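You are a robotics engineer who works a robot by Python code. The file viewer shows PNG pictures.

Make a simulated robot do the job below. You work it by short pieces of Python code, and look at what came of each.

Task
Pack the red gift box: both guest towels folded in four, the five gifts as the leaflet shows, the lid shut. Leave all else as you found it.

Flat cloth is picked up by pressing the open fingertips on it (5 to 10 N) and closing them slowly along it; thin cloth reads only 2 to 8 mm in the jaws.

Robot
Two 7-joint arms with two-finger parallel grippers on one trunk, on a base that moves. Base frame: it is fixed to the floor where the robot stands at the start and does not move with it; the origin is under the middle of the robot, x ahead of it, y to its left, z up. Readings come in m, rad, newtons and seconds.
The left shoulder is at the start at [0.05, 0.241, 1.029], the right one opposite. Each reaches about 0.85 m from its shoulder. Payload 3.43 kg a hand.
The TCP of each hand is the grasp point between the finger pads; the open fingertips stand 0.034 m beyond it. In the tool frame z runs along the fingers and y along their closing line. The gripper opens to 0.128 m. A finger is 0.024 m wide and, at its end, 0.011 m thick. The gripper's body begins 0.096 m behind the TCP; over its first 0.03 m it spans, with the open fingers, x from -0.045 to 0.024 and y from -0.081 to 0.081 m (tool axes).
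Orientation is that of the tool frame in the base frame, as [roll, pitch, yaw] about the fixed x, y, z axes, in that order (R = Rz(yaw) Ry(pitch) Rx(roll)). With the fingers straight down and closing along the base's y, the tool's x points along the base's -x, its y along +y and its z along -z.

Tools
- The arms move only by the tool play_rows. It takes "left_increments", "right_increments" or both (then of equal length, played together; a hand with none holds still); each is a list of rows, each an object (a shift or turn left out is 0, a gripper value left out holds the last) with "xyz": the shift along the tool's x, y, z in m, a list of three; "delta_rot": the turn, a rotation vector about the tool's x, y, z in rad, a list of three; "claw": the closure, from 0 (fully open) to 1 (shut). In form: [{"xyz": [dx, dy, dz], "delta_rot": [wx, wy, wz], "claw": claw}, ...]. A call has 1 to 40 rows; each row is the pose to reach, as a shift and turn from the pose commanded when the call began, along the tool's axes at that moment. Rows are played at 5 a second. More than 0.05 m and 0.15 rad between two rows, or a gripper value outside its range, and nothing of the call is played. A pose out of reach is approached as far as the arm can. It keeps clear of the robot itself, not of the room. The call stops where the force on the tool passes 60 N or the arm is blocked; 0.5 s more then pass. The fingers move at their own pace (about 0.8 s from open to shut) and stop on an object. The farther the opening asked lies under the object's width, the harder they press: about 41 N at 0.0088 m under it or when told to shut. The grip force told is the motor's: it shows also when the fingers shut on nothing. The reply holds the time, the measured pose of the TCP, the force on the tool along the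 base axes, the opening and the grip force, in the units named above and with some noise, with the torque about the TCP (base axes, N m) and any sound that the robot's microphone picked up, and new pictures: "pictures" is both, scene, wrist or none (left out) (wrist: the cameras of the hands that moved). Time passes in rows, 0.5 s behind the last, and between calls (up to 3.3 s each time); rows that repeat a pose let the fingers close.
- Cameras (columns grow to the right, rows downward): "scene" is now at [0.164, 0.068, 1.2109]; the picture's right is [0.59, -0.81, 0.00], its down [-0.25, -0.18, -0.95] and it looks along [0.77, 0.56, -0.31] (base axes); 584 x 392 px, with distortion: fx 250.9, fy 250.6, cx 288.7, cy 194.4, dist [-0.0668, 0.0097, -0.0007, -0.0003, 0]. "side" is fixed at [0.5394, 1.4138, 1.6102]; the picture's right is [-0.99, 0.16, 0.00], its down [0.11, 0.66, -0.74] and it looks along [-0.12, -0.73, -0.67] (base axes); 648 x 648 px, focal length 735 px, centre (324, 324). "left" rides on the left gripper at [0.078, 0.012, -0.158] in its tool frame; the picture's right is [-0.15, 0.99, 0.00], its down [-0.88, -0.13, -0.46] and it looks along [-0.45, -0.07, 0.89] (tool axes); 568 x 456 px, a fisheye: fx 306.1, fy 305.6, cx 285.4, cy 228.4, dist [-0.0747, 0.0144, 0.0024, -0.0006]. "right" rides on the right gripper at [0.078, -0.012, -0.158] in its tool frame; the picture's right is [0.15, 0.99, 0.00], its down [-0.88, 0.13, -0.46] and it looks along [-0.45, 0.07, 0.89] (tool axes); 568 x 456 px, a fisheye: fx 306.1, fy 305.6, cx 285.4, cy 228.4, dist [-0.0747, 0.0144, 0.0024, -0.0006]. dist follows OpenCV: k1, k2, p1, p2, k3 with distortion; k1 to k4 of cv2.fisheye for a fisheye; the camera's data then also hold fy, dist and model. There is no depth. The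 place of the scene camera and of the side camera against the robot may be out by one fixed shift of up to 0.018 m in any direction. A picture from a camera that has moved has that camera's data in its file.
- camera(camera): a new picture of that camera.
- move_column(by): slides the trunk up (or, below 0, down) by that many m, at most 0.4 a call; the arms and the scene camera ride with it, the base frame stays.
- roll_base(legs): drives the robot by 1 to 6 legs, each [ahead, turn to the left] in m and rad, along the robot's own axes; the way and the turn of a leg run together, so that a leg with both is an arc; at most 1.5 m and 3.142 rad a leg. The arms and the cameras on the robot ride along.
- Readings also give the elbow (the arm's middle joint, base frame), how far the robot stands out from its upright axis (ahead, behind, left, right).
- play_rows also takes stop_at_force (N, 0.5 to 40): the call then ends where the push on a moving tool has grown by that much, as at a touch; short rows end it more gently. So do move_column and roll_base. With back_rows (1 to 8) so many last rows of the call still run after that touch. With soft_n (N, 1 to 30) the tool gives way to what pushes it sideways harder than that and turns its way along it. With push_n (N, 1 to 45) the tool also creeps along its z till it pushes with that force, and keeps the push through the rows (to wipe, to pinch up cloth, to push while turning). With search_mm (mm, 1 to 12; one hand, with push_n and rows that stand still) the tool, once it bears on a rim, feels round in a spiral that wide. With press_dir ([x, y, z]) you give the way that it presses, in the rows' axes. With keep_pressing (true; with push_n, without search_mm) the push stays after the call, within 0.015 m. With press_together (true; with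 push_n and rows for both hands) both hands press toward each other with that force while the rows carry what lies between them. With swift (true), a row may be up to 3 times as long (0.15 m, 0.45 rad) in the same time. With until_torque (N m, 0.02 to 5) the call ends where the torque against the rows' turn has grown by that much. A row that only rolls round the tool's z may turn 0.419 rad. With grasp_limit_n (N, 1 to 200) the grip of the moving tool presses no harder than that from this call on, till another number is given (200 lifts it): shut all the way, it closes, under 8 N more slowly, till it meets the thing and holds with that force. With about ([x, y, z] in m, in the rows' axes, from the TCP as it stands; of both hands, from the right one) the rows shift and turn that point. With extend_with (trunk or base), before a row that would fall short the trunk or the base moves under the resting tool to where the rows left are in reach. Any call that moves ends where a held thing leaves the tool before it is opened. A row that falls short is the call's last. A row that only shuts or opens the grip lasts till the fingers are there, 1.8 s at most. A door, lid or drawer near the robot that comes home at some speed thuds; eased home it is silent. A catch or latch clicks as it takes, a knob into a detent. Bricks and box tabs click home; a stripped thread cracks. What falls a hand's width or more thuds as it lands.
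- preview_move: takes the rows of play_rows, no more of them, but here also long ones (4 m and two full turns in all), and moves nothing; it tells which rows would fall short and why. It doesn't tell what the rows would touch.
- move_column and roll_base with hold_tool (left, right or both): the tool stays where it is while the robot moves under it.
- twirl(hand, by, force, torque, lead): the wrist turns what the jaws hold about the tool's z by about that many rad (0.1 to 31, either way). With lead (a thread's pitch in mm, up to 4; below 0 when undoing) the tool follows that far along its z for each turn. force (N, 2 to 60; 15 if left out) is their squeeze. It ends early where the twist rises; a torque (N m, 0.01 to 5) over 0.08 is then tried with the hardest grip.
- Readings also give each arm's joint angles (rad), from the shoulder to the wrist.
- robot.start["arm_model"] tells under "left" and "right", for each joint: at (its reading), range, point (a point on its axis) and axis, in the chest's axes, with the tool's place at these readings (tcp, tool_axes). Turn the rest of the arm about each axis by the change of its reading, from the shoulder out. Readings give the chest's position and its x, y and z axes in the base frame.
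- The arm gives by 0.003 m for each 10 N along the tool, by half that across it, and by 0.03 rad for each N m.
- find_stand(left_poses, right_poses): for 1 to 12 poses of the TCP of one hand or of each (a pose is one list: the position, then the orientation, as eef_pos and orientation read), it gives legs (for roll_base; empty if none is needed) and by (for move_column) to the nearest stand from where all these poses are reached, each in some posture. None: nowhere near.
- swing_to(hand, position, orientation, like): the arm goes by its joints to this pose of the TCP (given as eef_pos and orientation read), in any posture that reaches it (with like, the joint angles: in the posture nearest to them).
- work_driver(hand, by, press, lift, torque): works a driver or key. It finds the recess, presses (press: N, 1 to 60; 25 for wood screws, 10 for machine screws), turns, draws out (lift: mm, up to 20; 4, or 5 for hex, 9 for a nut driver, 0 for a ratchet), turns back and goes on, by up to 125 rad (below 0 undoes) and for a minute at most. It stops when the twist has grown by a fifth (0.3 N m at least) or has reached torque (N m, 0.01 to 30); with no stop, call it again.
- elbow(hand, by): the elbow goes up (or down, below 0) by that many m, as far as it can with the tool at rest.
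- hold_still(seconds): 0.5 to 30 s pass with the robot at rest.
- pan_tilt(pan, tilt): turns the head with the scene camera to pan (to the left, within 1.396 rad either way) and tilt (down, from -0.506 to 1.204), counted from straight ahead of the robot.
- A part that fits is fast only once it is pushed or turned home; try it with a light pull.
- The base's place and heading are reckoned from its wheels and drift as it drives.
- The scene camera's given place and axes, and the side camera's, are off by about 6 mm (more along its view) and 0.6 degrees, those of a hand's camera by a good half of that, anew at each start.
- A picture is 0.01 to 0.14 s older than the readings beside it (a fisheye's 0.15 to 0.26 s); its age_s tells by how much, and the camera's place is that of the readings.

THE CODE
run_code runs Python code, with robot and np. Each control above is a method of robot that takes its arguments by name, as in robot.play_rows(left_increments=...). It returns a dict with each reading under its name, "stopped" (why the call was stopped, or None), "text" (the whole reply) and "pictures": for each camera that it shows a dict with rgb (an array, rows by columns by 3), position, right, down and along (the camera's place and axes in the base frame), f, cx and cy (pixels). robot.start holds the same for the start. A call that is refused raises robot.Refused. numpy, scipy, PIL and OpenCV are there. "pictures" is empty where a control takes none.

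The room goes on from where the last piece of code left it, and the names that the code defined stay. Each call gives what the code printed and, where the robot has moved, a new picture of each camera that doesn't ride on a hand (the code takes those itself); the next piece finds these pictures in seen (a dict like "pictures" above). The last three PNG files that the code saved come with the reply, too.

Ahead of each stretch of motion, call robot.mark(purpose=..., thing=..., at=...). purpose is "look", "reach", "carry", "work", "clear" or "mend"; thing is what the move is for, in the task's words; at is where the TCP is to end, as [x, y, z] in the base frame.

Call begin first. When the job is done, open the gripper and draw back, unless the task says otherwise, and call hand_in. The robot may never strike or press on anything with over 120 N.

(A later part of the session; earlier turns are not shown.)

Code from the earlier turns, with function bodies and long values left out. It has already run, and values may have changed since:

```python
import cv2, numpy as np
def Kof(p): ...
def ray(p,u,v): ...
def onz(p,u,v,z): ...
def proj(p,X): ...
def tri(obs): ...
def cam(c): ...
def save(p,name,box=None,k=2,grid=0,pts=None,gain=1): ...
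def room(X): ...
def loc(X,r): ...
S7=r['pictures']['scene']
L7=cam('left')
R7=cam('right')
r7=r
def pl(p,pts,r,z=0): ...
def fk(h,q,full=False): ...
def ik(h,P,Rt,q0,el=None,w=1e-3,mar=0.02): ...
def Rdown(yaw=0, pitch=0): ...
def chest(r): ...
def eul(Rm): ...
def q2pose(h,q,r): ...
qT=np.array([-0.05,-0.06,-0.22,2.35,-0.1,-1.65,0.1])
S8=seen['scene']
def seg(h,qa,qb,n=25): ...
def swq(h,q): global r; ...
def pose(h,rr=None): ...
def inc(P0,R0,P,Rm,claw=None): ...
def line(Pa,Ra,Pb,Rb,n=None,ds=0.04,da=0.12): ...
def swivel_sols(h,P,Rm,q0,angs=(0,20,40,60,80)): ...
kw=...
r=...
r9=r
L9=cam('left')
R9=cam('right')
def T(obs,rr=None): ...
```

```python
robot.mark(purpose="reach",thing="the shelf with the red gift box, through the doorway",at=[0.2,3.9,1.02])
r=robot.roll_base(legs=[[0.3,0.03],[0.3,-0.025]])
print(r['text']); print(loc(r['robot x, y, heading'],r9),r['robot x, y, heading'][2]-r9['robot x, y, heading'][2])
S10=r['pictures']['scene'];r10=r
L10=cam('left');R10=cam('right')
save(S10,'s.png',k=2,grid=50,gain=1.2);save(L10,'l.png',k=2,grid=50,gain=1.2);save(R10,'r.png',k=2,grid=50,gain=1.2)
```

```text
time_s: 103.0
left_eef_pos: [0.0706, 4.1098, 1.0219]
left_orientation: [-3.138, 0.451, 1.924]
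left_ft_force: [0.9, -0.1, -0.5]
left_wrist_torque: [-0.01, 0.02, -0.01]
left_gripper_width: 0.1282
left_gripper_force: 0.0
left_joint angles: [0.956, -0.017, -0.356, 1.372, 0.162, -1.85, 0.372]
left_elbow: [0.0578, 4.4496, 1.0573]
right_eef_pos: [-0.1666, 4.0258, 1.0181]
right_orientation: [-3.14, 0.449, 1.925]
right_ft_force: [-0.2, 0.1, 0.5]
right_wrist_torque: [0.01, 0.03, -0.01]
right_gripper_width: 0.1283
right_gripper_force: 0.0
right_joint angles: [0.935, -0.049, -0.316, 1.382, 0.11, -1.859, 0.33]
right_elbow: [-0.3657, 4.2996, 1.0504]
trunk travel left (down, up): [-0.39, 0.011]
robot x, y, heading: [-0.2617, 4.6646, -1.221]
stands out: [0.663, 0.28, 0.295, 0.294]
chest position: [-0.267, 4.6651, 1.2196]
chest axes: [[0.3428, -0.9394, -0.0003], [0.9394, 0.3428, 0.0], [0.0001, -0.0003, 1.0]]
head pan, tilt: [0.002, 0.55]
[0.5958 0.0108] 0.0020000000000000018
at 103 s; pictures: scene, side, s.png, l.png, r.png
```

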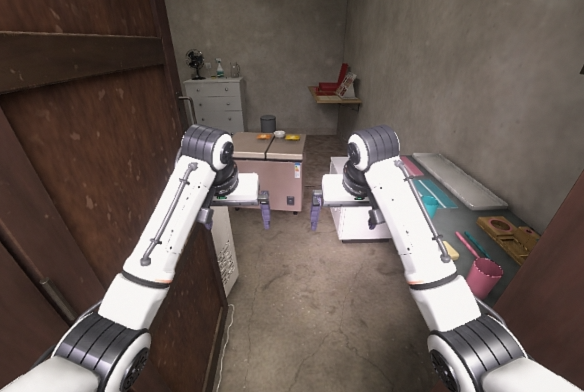

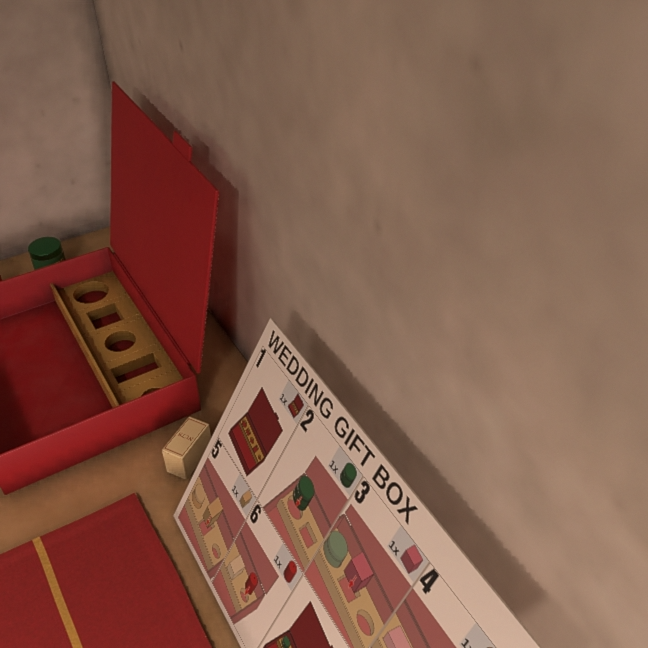

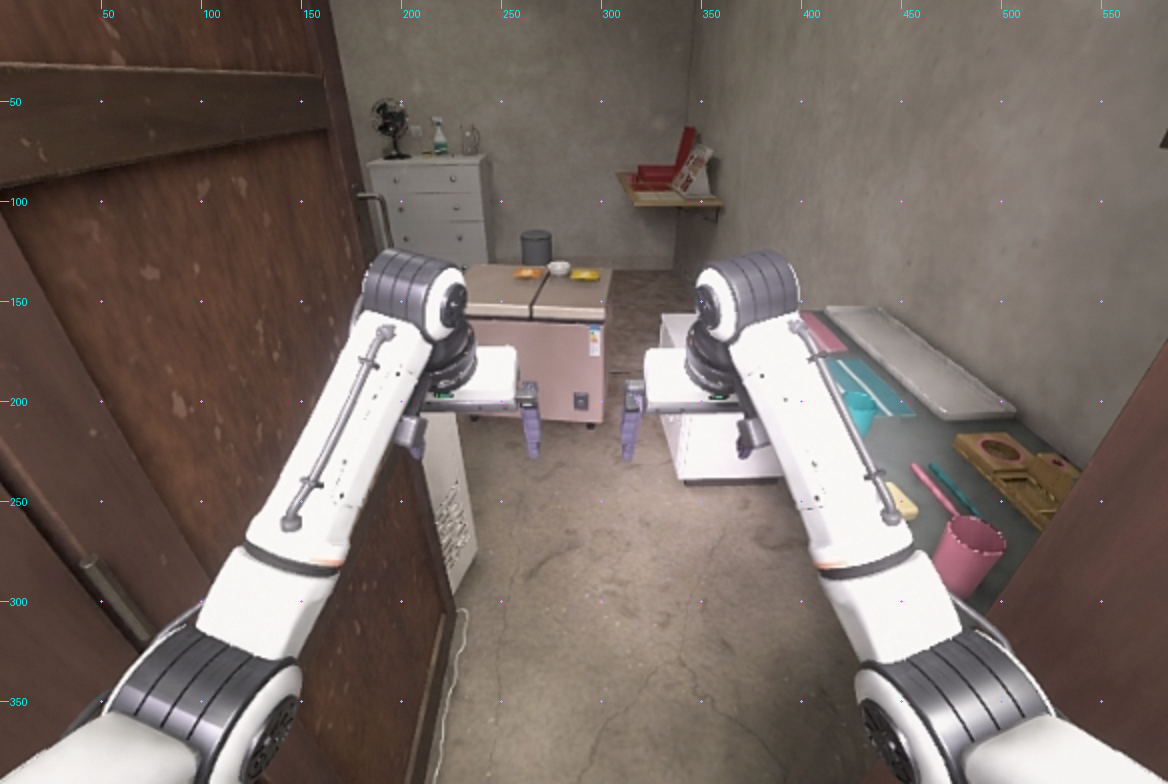

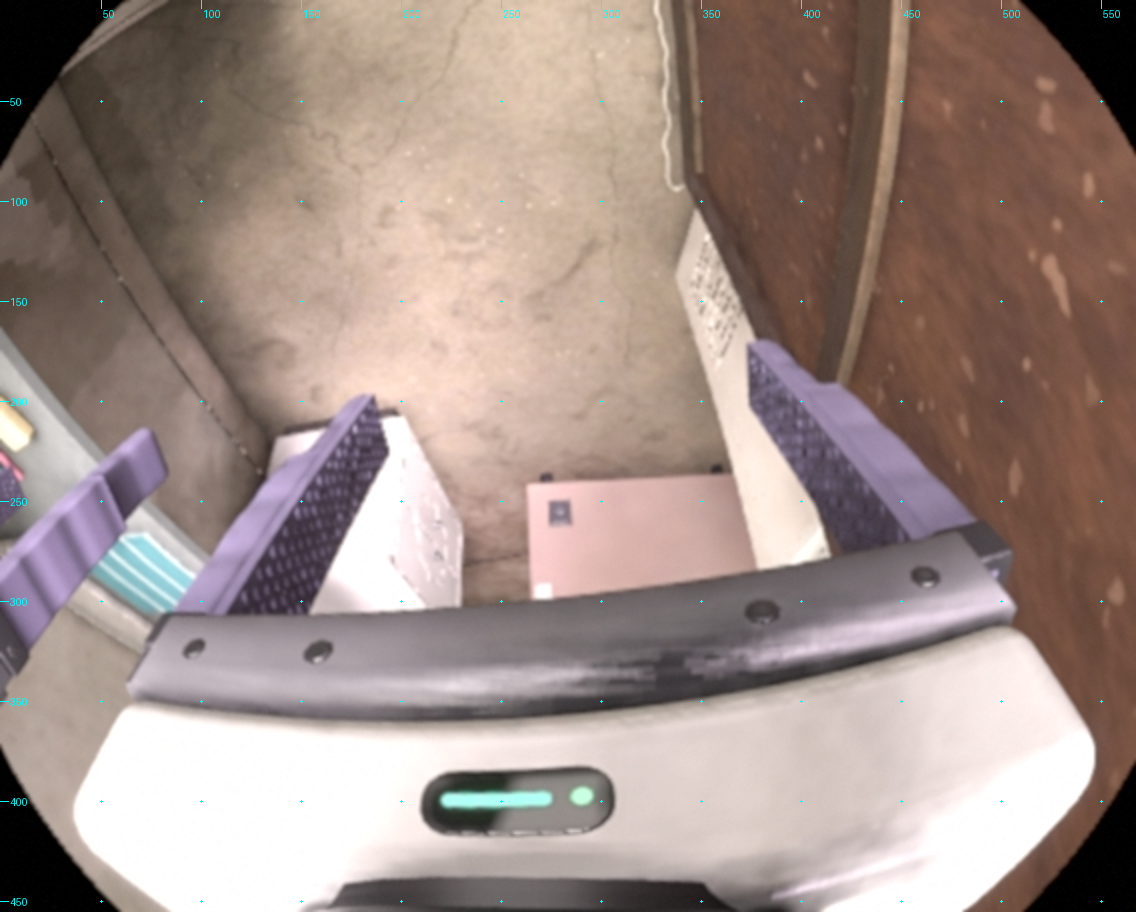

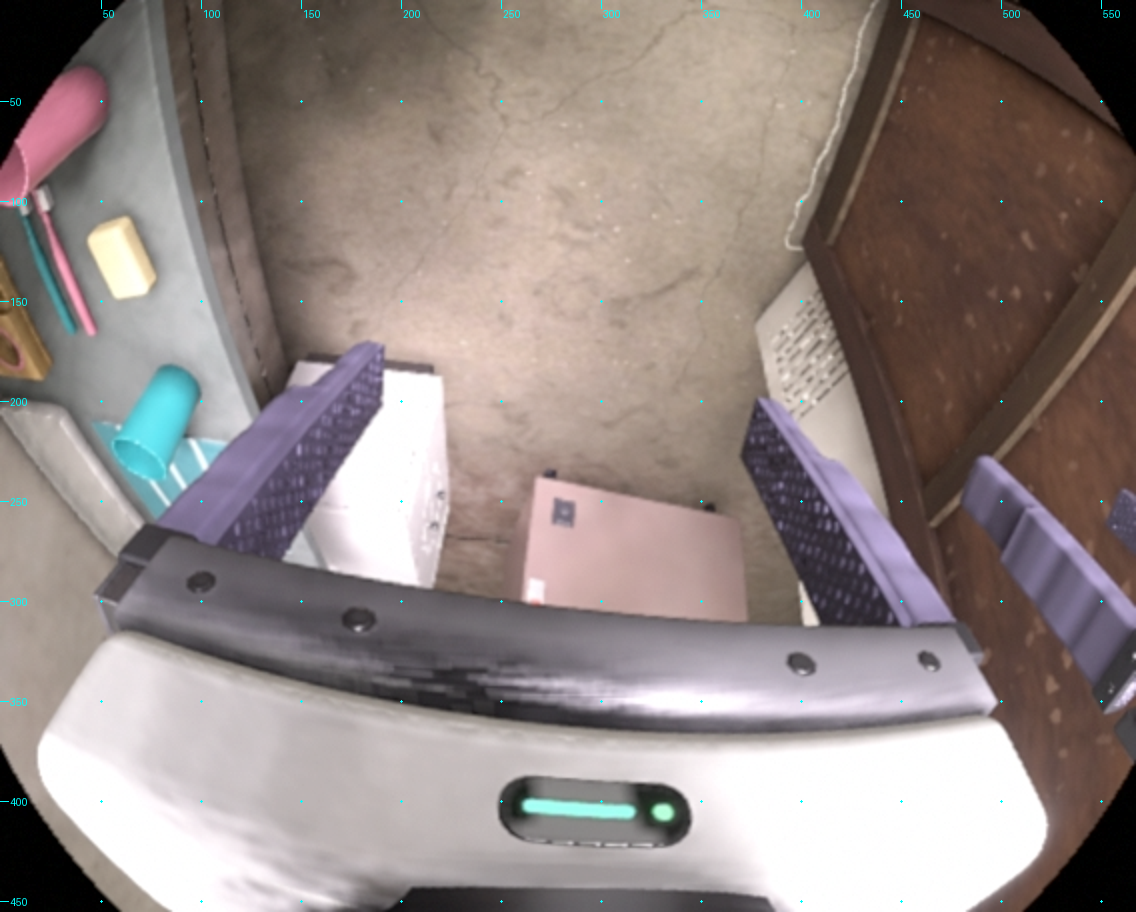

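```python
print('handle',T([(S7,220.5,38),(S8,224.3,78),(S10,189.5,98)],r9))
pl(R10,dict(wh=(377,162),fz=(274,235),fzl=(354,252),cab=(215,181)),r9)
pl(L10,dict(wh=(337,137),fz=(272,236),fzl=(358,232)),r9)
r=robot.roll_base(legs=[[0.42,0.0],[0.15,-0.05],[0.55,0.0]])
print(r['stopped'],r.get('cut short')); print(loc(r['robot x, y, heading'],r9),r['robot x, y, heading'][2]-r9['robot x, y, heading'][2],r['stands out'])
r=robot.pan_tilt(pan=0.75,tilt=0.75)
S11=r['pictures']['scene'];r11=r
L11=cam('left');R11=cam('right')
save(S11,'s.png',k=2,grid=50,gain=1.2);save(L11,'l.png',k=2,grid=50,gain=1.2);save(R11,'r.png',k=2,grid=50,gain=1.2)
```

```text
handle (array([1.658, 0.348, 1.215]), [[-0.2, 0.3], [0.2, -0.7], [-0.0, 0.6]])
wh (377, 162) [1.939 0.359]
fz (274, 235) [ 2.642 -0.063]
fzl (354, 252) [2.715 0.487]
cab (215, 181) [ 2.233 -0.424]
wh (337, 137) [1.936 0.348]
fz (272, 236) [ 2.639 -0.066]
fzl (358, 232) [2.714 0.487]
None None
[ 1.7076 -0.0195] -0.038999999999999924 [0.663, 0.28, 0.295, 0.294]
at 111 s; pictures: scene, side, s.png, l.png, r.png
```

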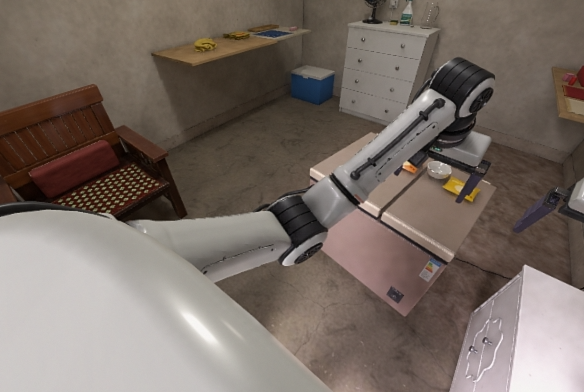

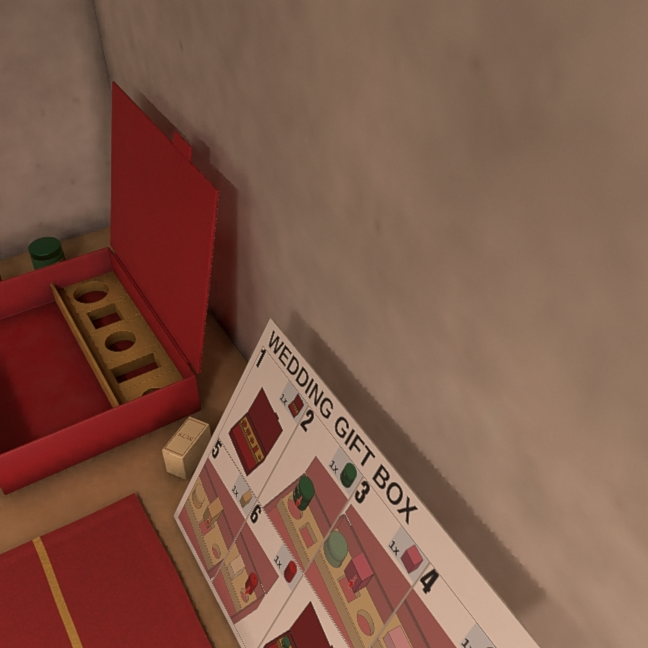

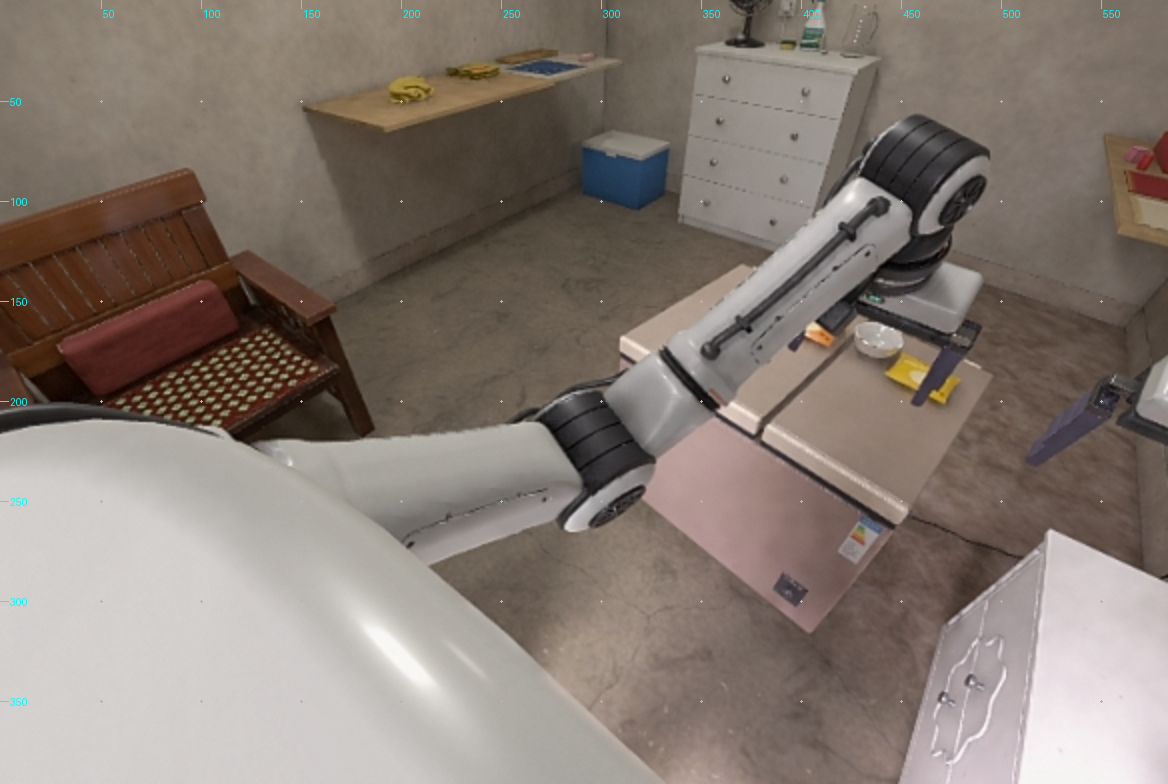

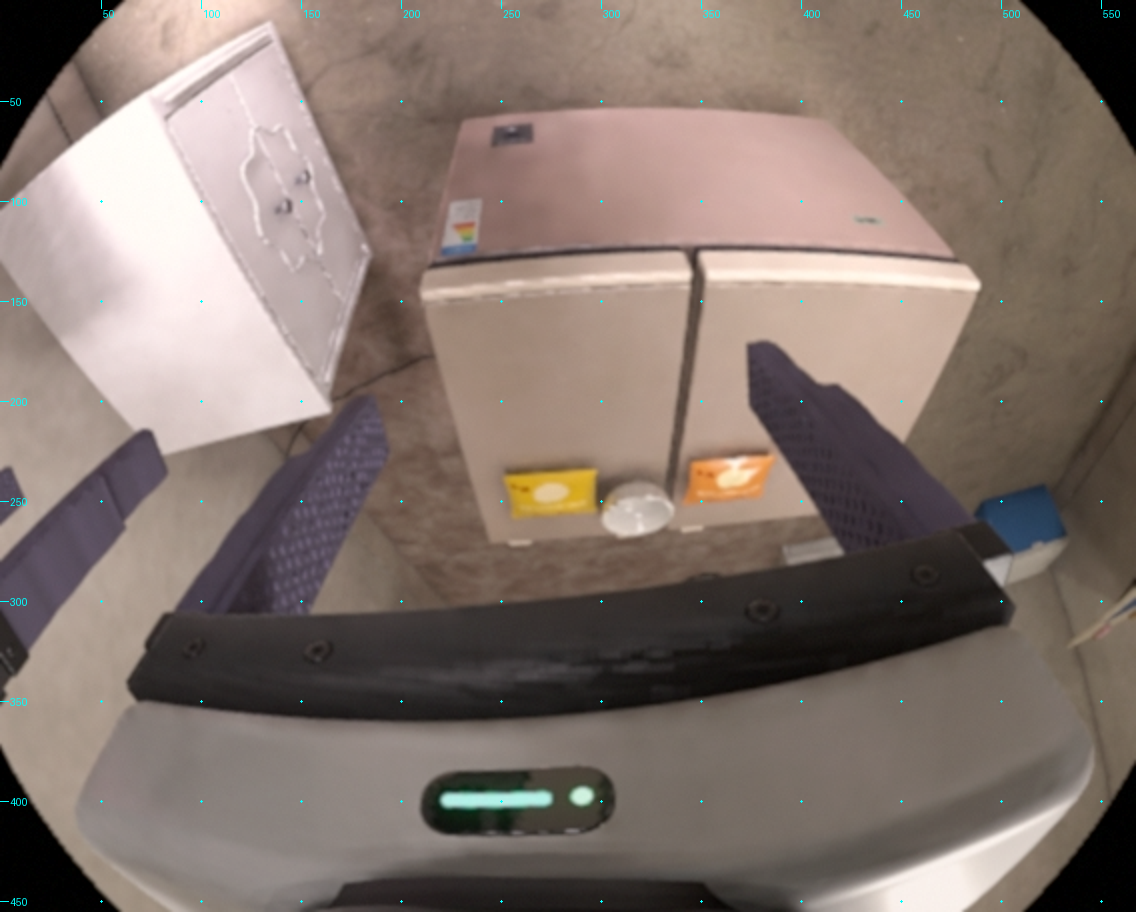

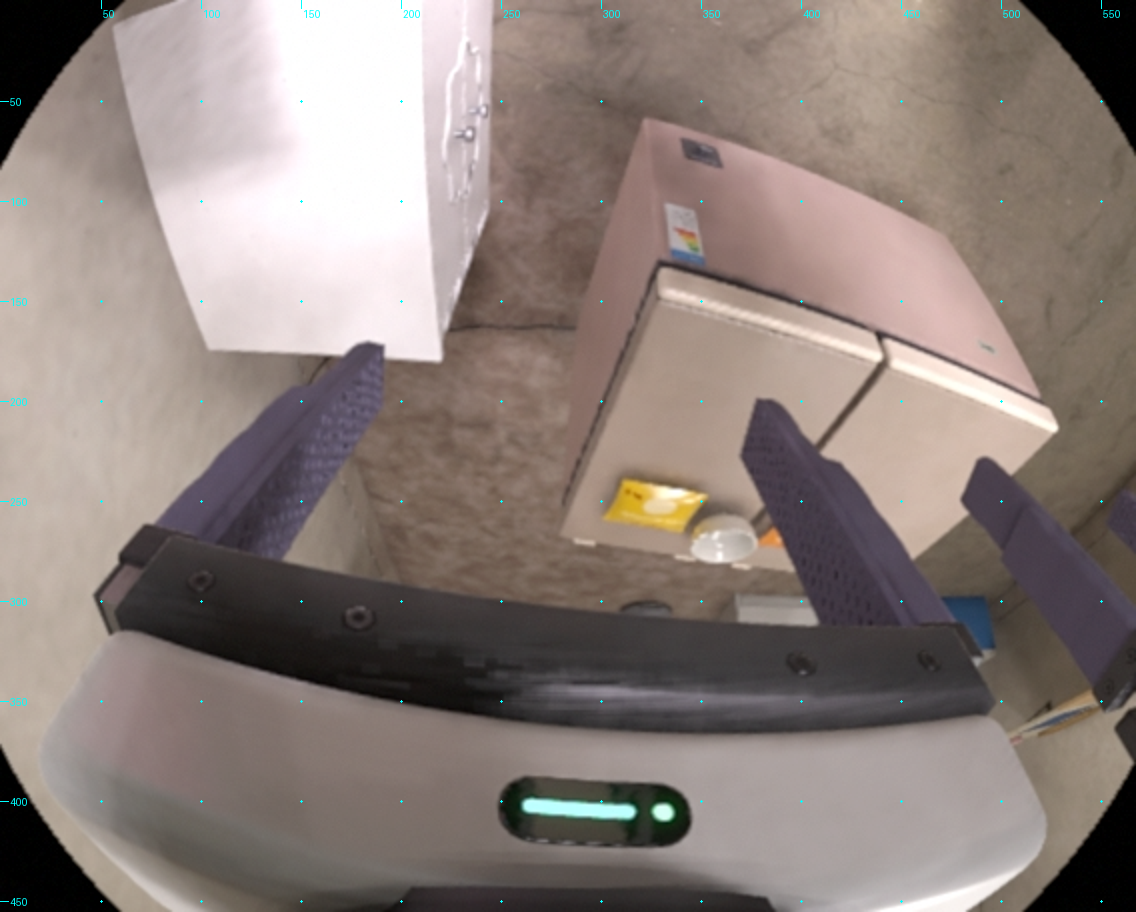

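```python
print('fz FR',T([(L11,210,147),(R11,329,148),(S11,452,257)],r9))
print('fz FL',T([(L11,489,143),(R11,528,213),(S11,310,169)],r9))
print('fz BR',T([(L11,244,271),(R11,279,267),(S11,495,186)],r9))
print('fz FRbot',T([(L11,230,60),(R11,321,58),(S11,404,315)],r9))
print('cab far top',T([(L11,165,206),(R11,221,179),(S11,524,265)],r9))
pl(S11,dict(bl=(370,132)),r9,z=0.62)
pl(L11,dict(cabtop=(74,48)),r9,z=0.5)
pl(S11,dict(bench=(184,214),wall=(170,148),corner=(302,82),dr=(339,109),dr2=(385,124),cool=(318,103),farR=(562,161)),r9)
pl(S11,dict(sh=(193,65),sh2=(151,54)),r9,z=0.85)
pl(S11,dict(sh=(558,115),sh2=(551,67)),r9,z=0.8)
pl(S10,dict(sh=(316,101),sh2=(307,85.5),sh3=(361,101)),r9,z=0.8)
pl(S10,dict(bin=(268,135),corner=(337,134)),r9)
save(S10,'s.png',box=(160,180,280,320),k=6,grid=20,gain=1.2)
save(R10,'r.png',box=(340,100,480,320),k=5,grid=20,gain=1.0)
```

```text
fz FR (array([ 2.553, -0.079,  0.642]), [[1.0, 2.3], [1.8, -0.5], [0.8, 1.7]])
fz FL (array([2.636, 0.584, 0.633]), [[2.3, -0.4], [-0.7, 1.1], [0.6, 1.1]])
fz BR (array([ 3.036, -0.135,  0.652]), [[2.5, 1.7], [1.8, 3.2], [1.4, 4.7]])
fz FRbot (array([ 2.535, -0.078,  0.169]), [[-0.1, 0.7], [2.4, 1.8], [0.7, 2.5]])
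cab far top (array([ 2.788, -0.327,  0.541]), [[-0.6, 0.8], [1.3, 3.3], [-0.7, 2.8]])
bl (370, 132) [3.181 0.551]
cabtop (74, 48) [ 2.239 -0.36 ]
bench (184, 214) [2.288 1.442]
wall (170, 148) [2.691 2.353]
corner (302, 82) [5.053 2.535]
dr (339, 109) [4.58  1.557]
dr2 (385, 124) [4.594 0.937]
cool (318, 103) [4.554 1.867]
farR (562, 161) [ 5.141 -0.775]
sh (193, 65) [2.836 1.784]
sh2 (151, 54) [2.805 2.362]
sh (558, 115) [ 3.774 -0.276]
sh2 (551, 67) [ 5.03 -0.23]
sh (316, 101) [ 3.766 -0.296]
sh2 (307, 85.5) [ 4.997 -0.267]
sh3 (361, 101) [ 3.793 -0.822]
bin (268, 135) [4.975 0.378]
corner (337, 134) [ 5.041 -0.822]
at 111 s; pictures: s.png, r.png
```

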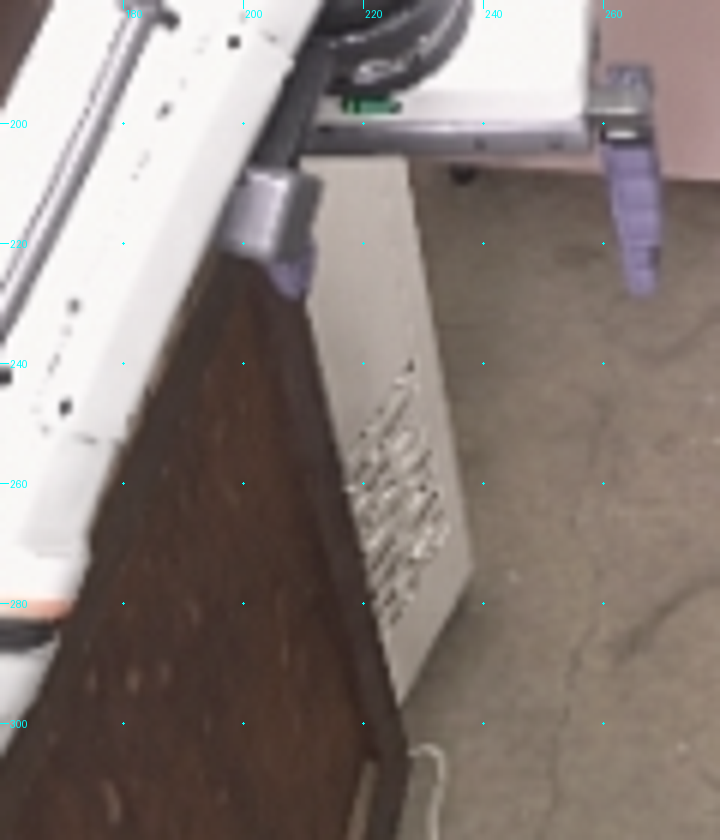

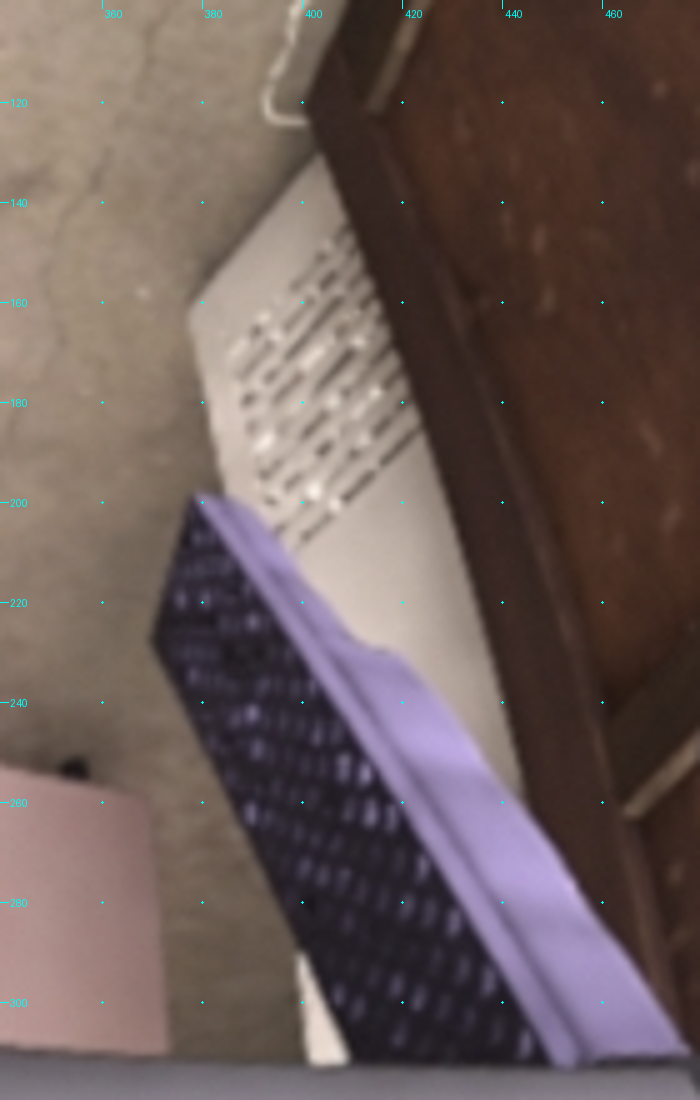

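```python
save(L7,'l.png',box=(100,0,320,140),k=5,grid=20,gain=1.3)
save(R7,'r.png',box=(190,0,410,140),k=5,grid=20,gain=1.3)
print(T([(L7,233,85),(R7,326,48)],r7),T([(L7,160,103),(R7,240,35)],r7))
for z in (0,0.1,0.2,0.3): print(z,[loc(onz(L7,*uv,z),r7) for uv in [(262,50),(250,55),(255,25)]])
```

```text
(array([0.15 , 0.13 , 0.415]), [[0.6, 0.7], [-0.2, -0.9]]) (array([ 0.143, -0.127,  0.395]), [[-0.2, -0.2], [0.1, 0.3]])
0 [array([-0.0052,  0.2094]), array([0.0085, 0.1547]), array([-0.1337,  0.1978])]
0.1 [array([0.0085, 0.215 ]), array([0.0211, 0.1644]), array([-0.1105,  0.2042])]
0.2 [array([0.0221, 0.2205]), array([0.0338, 0.174 ]), array([-0.0873,  0.2107])]
0.3 [array([0.0358, 0.2261]), array([0.0464, 0.1836]), array([-0.0641,  0.2171])]
at 111 s; pictures: l.png, r.png
```

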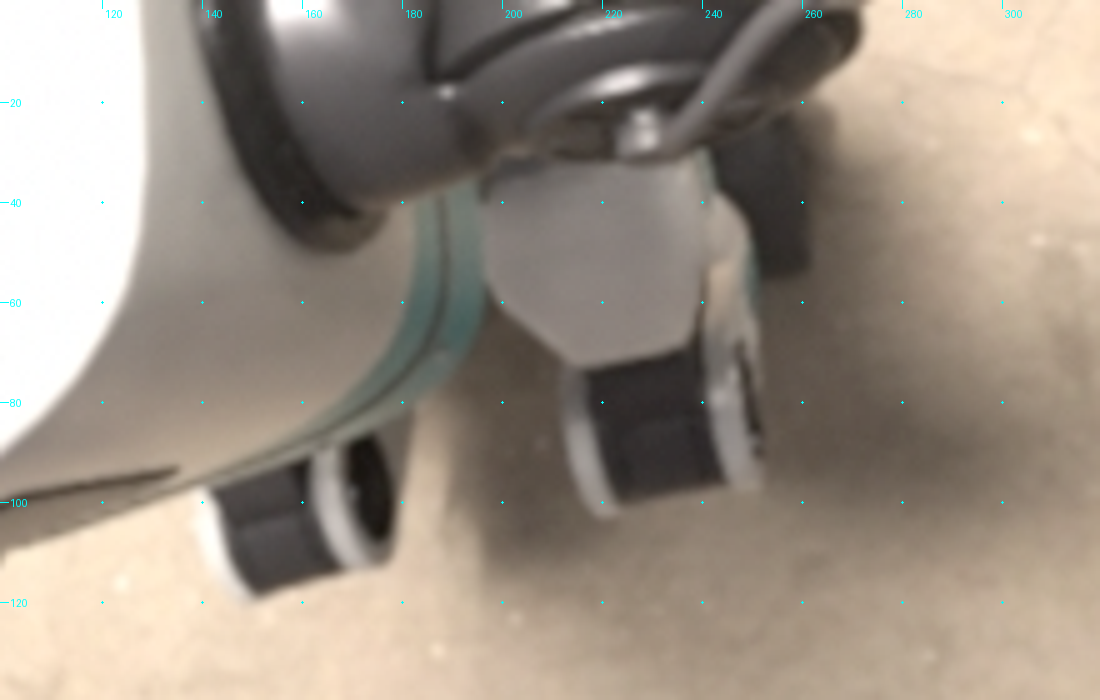

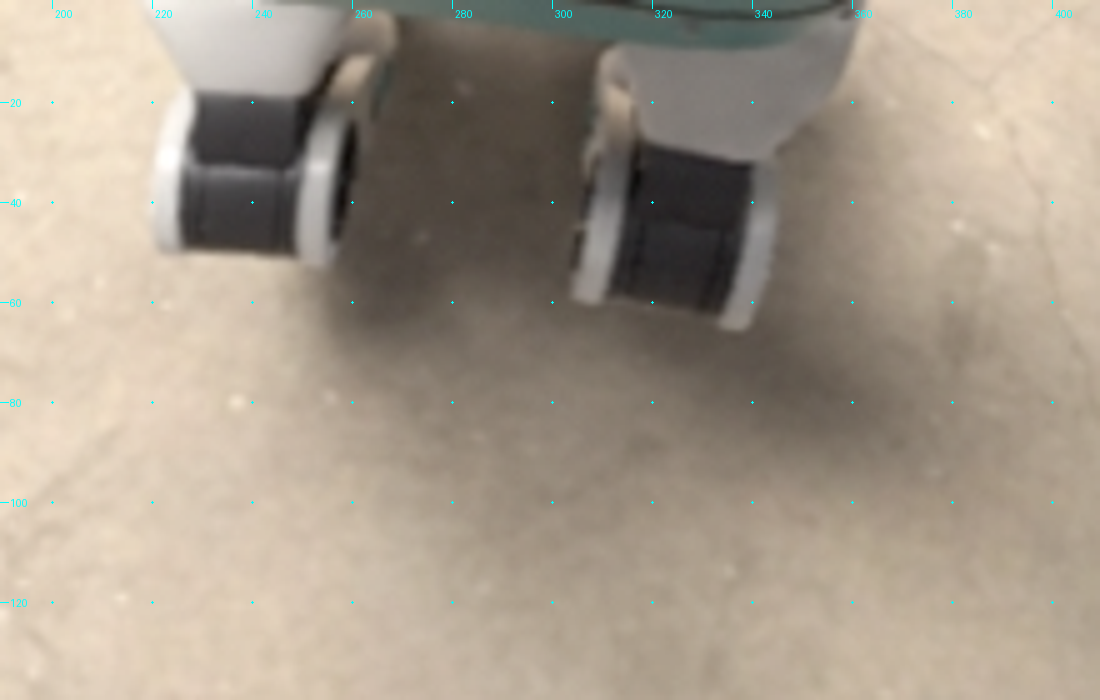

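```python
r=robot.roll_base(legs=[[0.28,0.0],[0.22*1.417,1.417]])
print(r['stopped'],r.get('cut short')); print(loc(r['robot x, y, heading'],r9),r['robot x, y, heading'][2]-r9['robot x, y, heading'][2],r['stands out'])
r=robot.pan_tilt(pan=0.0,tilt=1.0)
S12=r['pictures']['scene'];r12=r
L12=cam('left');R12=cam('right')
save(S12,'s.png',k=2,grid=50,gain=1.2);save(L12,'l.png',k=2,grid=50,gain=1.2);save(R12,'r.png',k=2,grid=50,gain=1.2)
```

```text
None leg 2
[2.2208 0.1476] 1.3370000000000002 [0.662, 0.28, 0.295, 0.294]
at 118 s; pictures: scene, side, s.png, l.png, r.png
```

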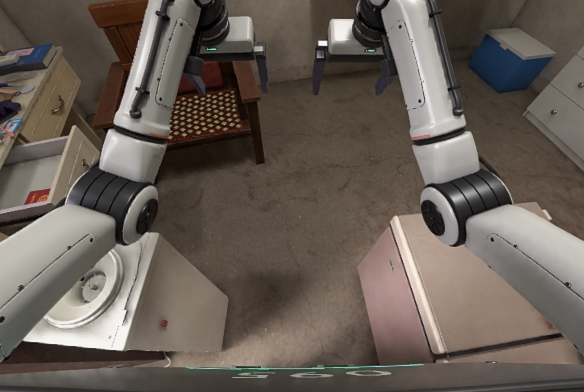

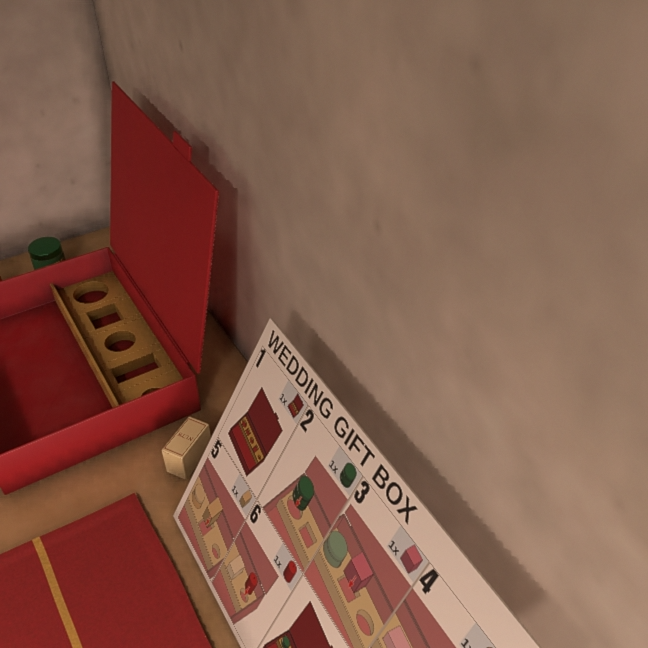

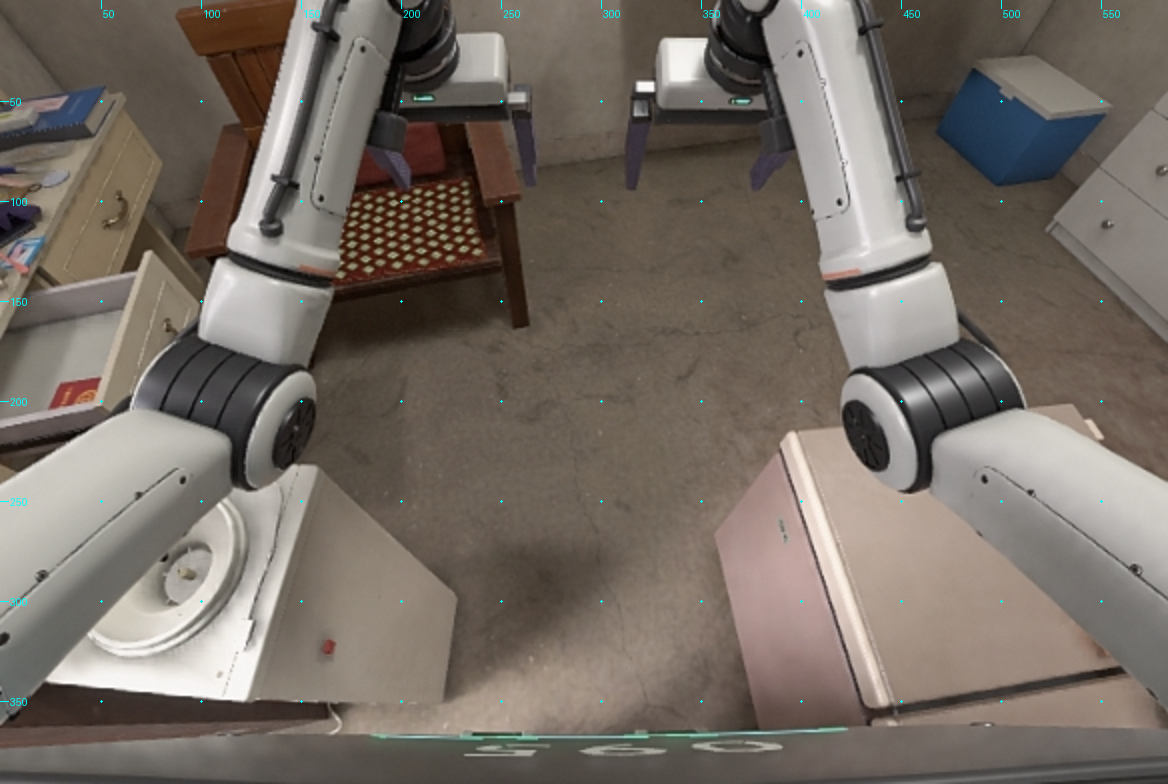

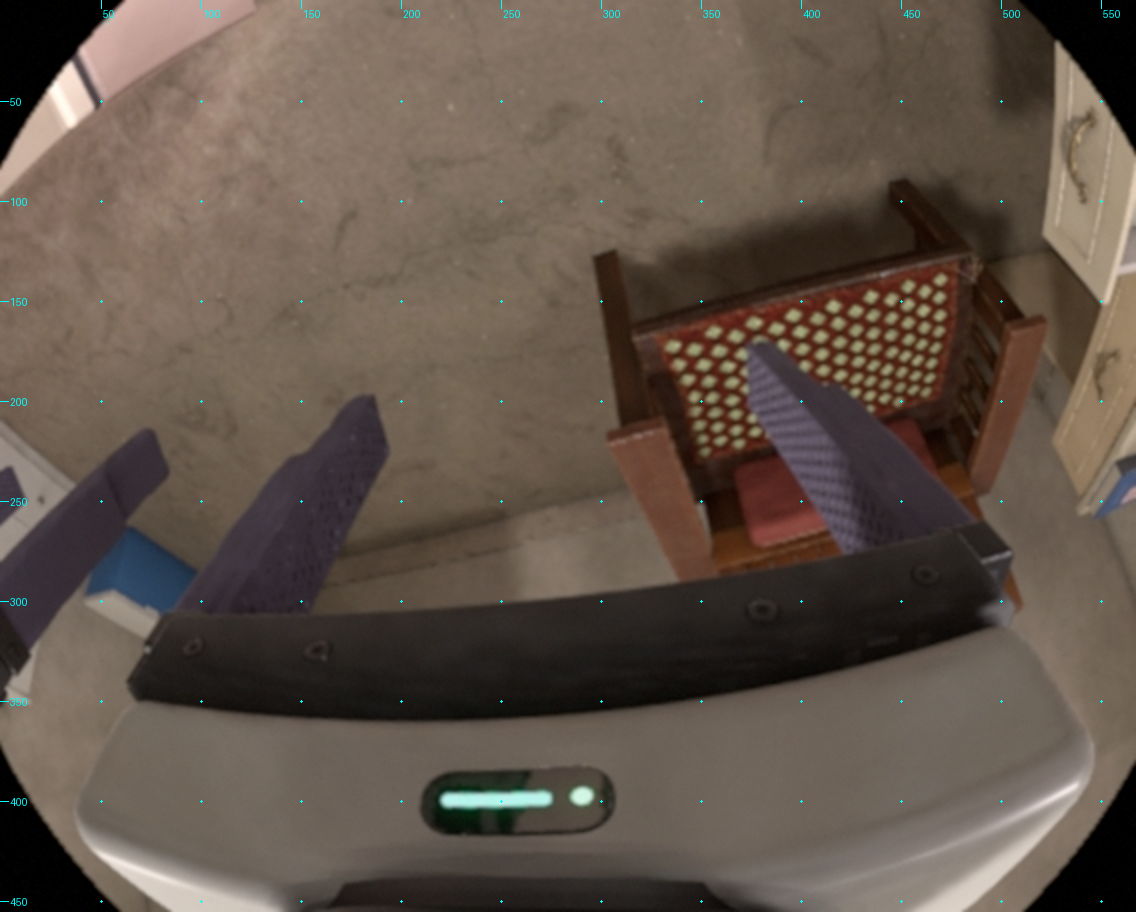

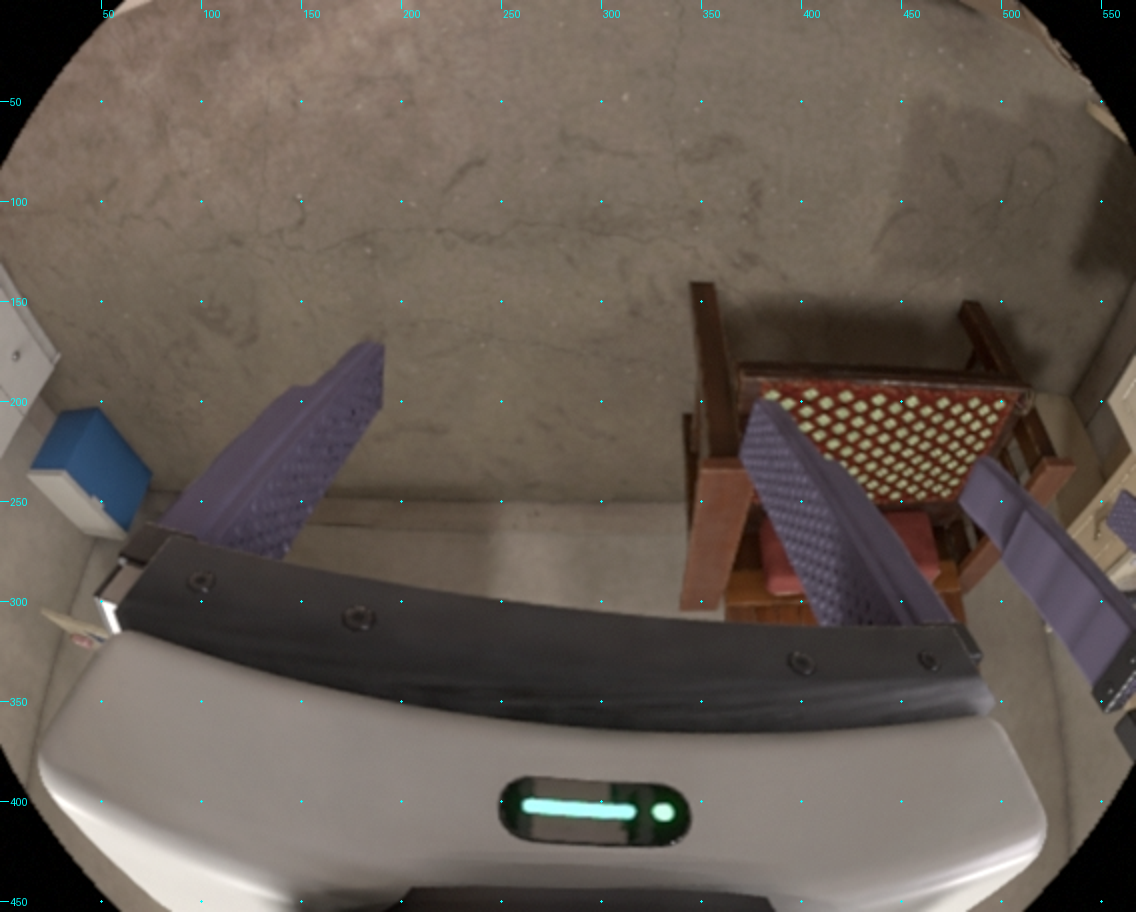

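```python
for rr in (r12,r9):
    pl(S12,dict(w0=(221,349),w1=(228,298),bench=(260,163),dr=(523,115)),rr)
    pl(S12,dict(w0=(124,349),w1=(157,233)),rr,z=0.8)
    pl(S12,dict(f1=(393,217),f0=(435,353),f2=(537,202)),rr,z=0.635)
    pl(S12,dict(f1=(357,268)),rr,z=0.12)
```

```text
w0 (221, 349) [0.159 0.317]
w1 (228, 298) [0.387 0.31 ]
bench (260, 163) [1.265 0.198]
dr (523, 115) [ 1.811 -2.01 ]
w0 (124, 349) [0.15  0.312]
w1 (157, 233) [0.388 0.31 ]
f1 (393, 217) [ 0.514 -0.325]
f0 (435, 353) [ 0.14  -0.351]
f2 (537, 202) [ 0.566 -0.852]
f1 (357, 268) [ 0.503 -0.329]
w0 (221, 349) [1.95  0.376]
w1 (228, 298) [2.009 0.596]
bench (260, 163) [2.321 1.424]
dr (523, 115) [4.596 1.444]
w0 (124, 349) [1.952 0.366]
w1 (157, 233) [2.009 0.597]
f1 (393, 217) [2.657 0.573]
f0 (435, 353) [2.595 0.203]
f2 (537, 202) [3.181 0.501]
f1 (357, 268) [2.658 0.561]
at 118 s; pictures: none, as the robot has not moved
```

```python
r=robot.roll_base(legs=[[0.52,0.0],[0.40*1.437,-1.437],[0.85,0.0]])
print(r['stopped'],r.get('cut short')); print(loc(r['robot x, y, heading'],r9),r['robot x, y, heading'][2]-r9['robot x, y, heading'][2],r['stands out'])
S13=r['pictures']['scene'];r13=r
save(S13,'s.png',k=2,grid=50,gain=1.2)
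R13=cam('right');save(R13,'r.png',k=2,grid=50,gain=1.2)
```

```text
None leg 2
[3.6232 0.8856] -0.07499999999999996 [0.662, 0.28, 0.295, 0.294]
at 129 s; pictures: scene, side, s.png, r.png
```

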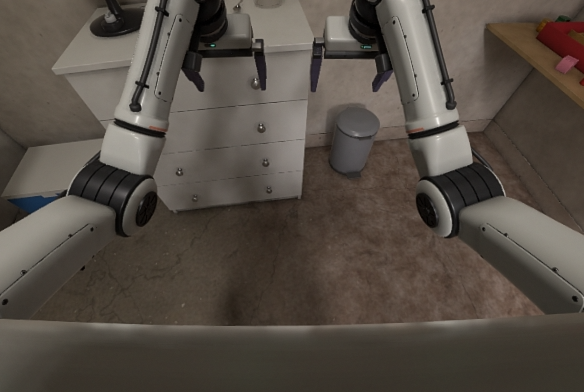

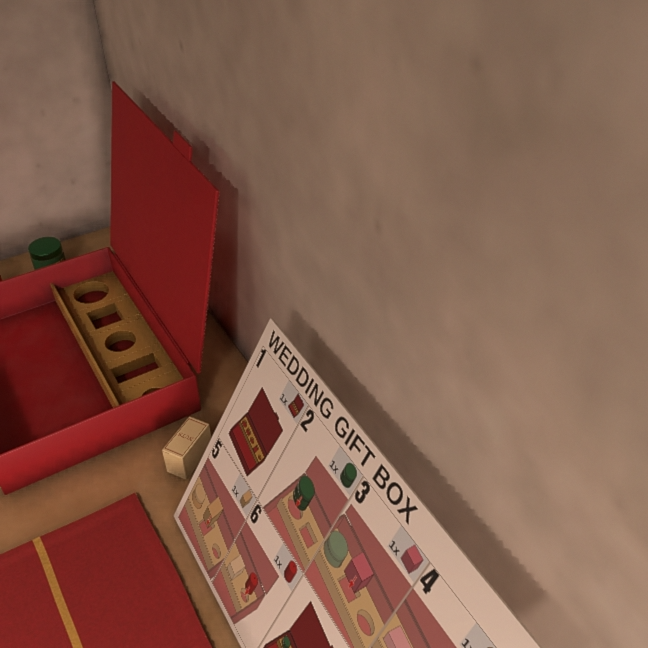

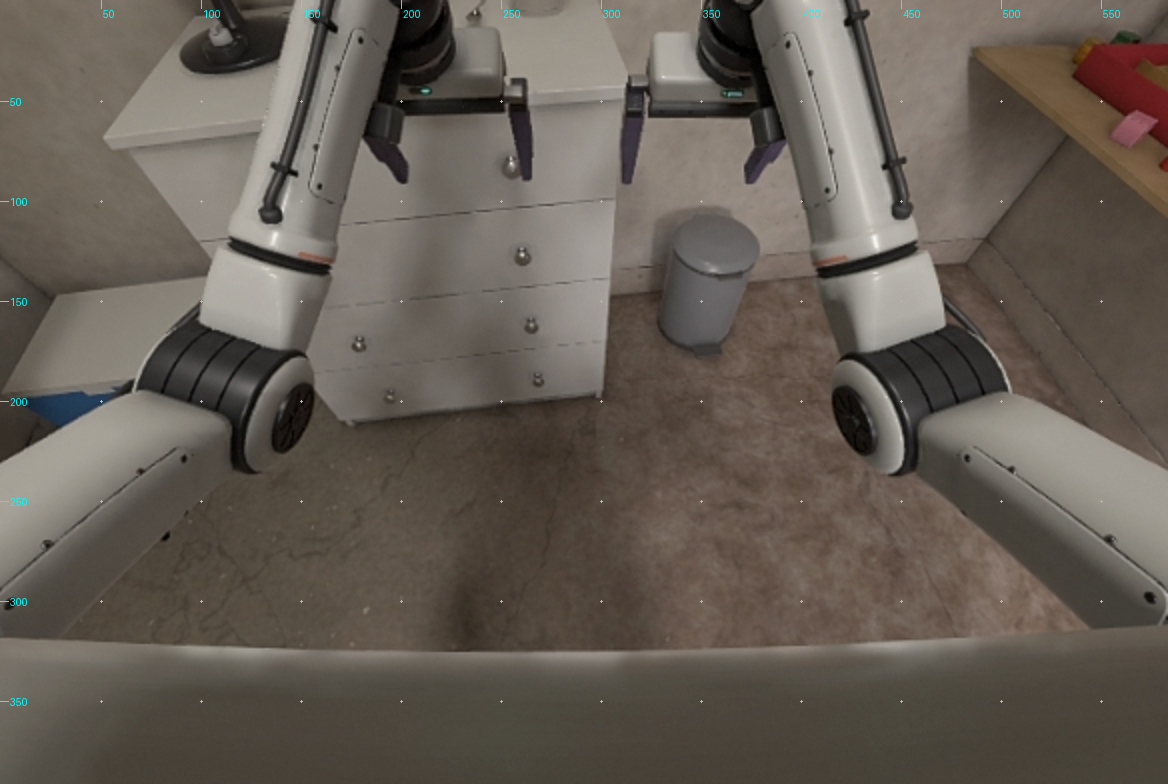

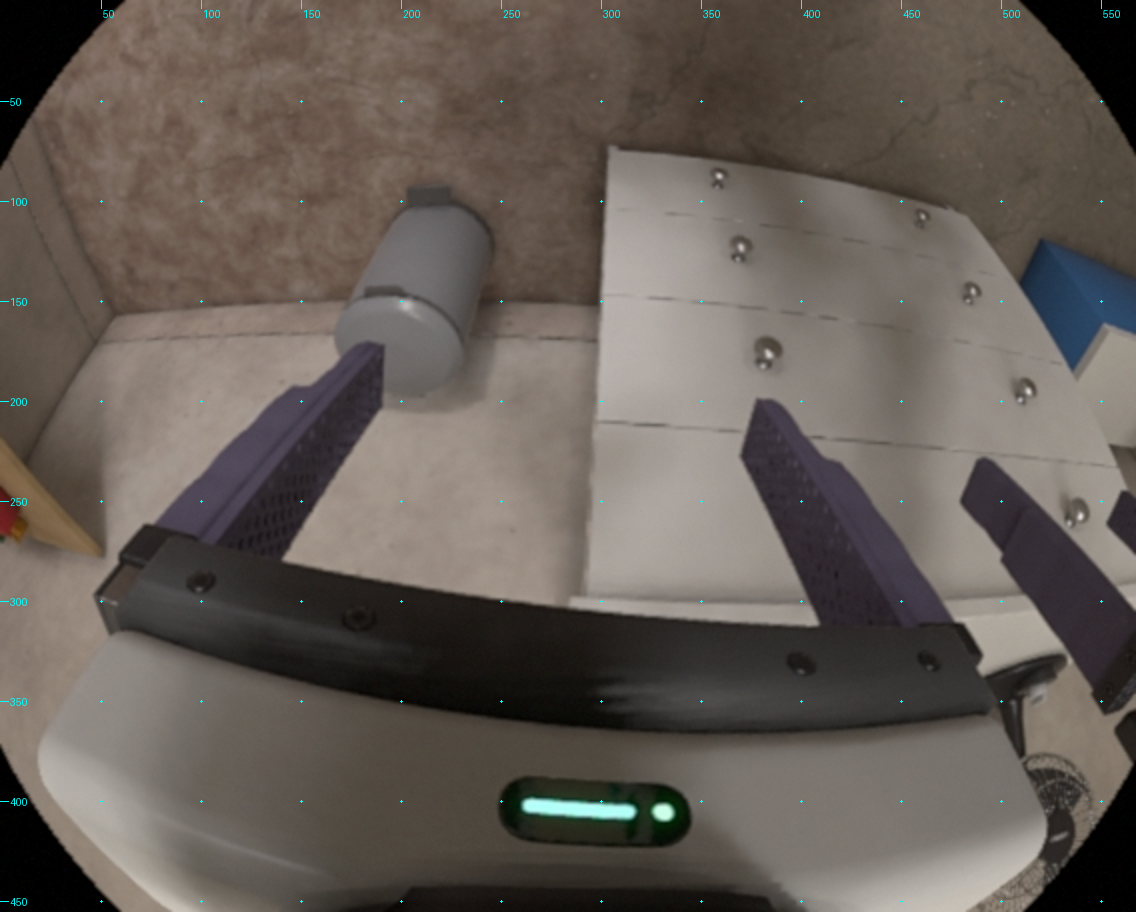

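```python
pl(S13,dict(d0=(172,211),d1=(300,199),w0=(305,147),w1=(483,131)),r13)
pl(S13,dict(s0=(486,24),s1=(583,107)),r13,z=0.8)
r=robot.roll_base(legs=[[0.15,-0.72],[0.50,0.0],[0.22,-0.76]])
print(r['stopped'],r.get('cut short')); print(loc(r['robot x, y, heading'],r9),r['robot x, y, heading'][2]-r9['robot x, y, heading'][2],r['stands out'])
r=robot.pan_tilt(pan=0.0,tilt=0.7)
S14=r['pictures']['scene'];r14=r
save(S14,'s.png',k=2,grid=50,gain=1.2)
L14=cam('left');R14=cam('right')
save(L14,'l.png',k=2,grid=50,gain=1.2);save(R14,'r.png',k=2,grid=50,gain=1.2)
```

```text
d0 (172, 211) [0.89  0.707]
d1 (300, 199) [ 0.974 -0.08 ]
w0 (305, 147) [ 1.414 -0.129]
w1 (483, 131) [ 1.599 -1.556]
s0 (486, 24) [ 1.517 -1.014]
s1 (583, 107) [ 0.868 -1.087]
None None
[4.1911 0.2756] -1.519 [0.663, 0.28, 0.294, 0.294]
at 137 s; pictures: scene, side, s.png, l.png, r.png
```

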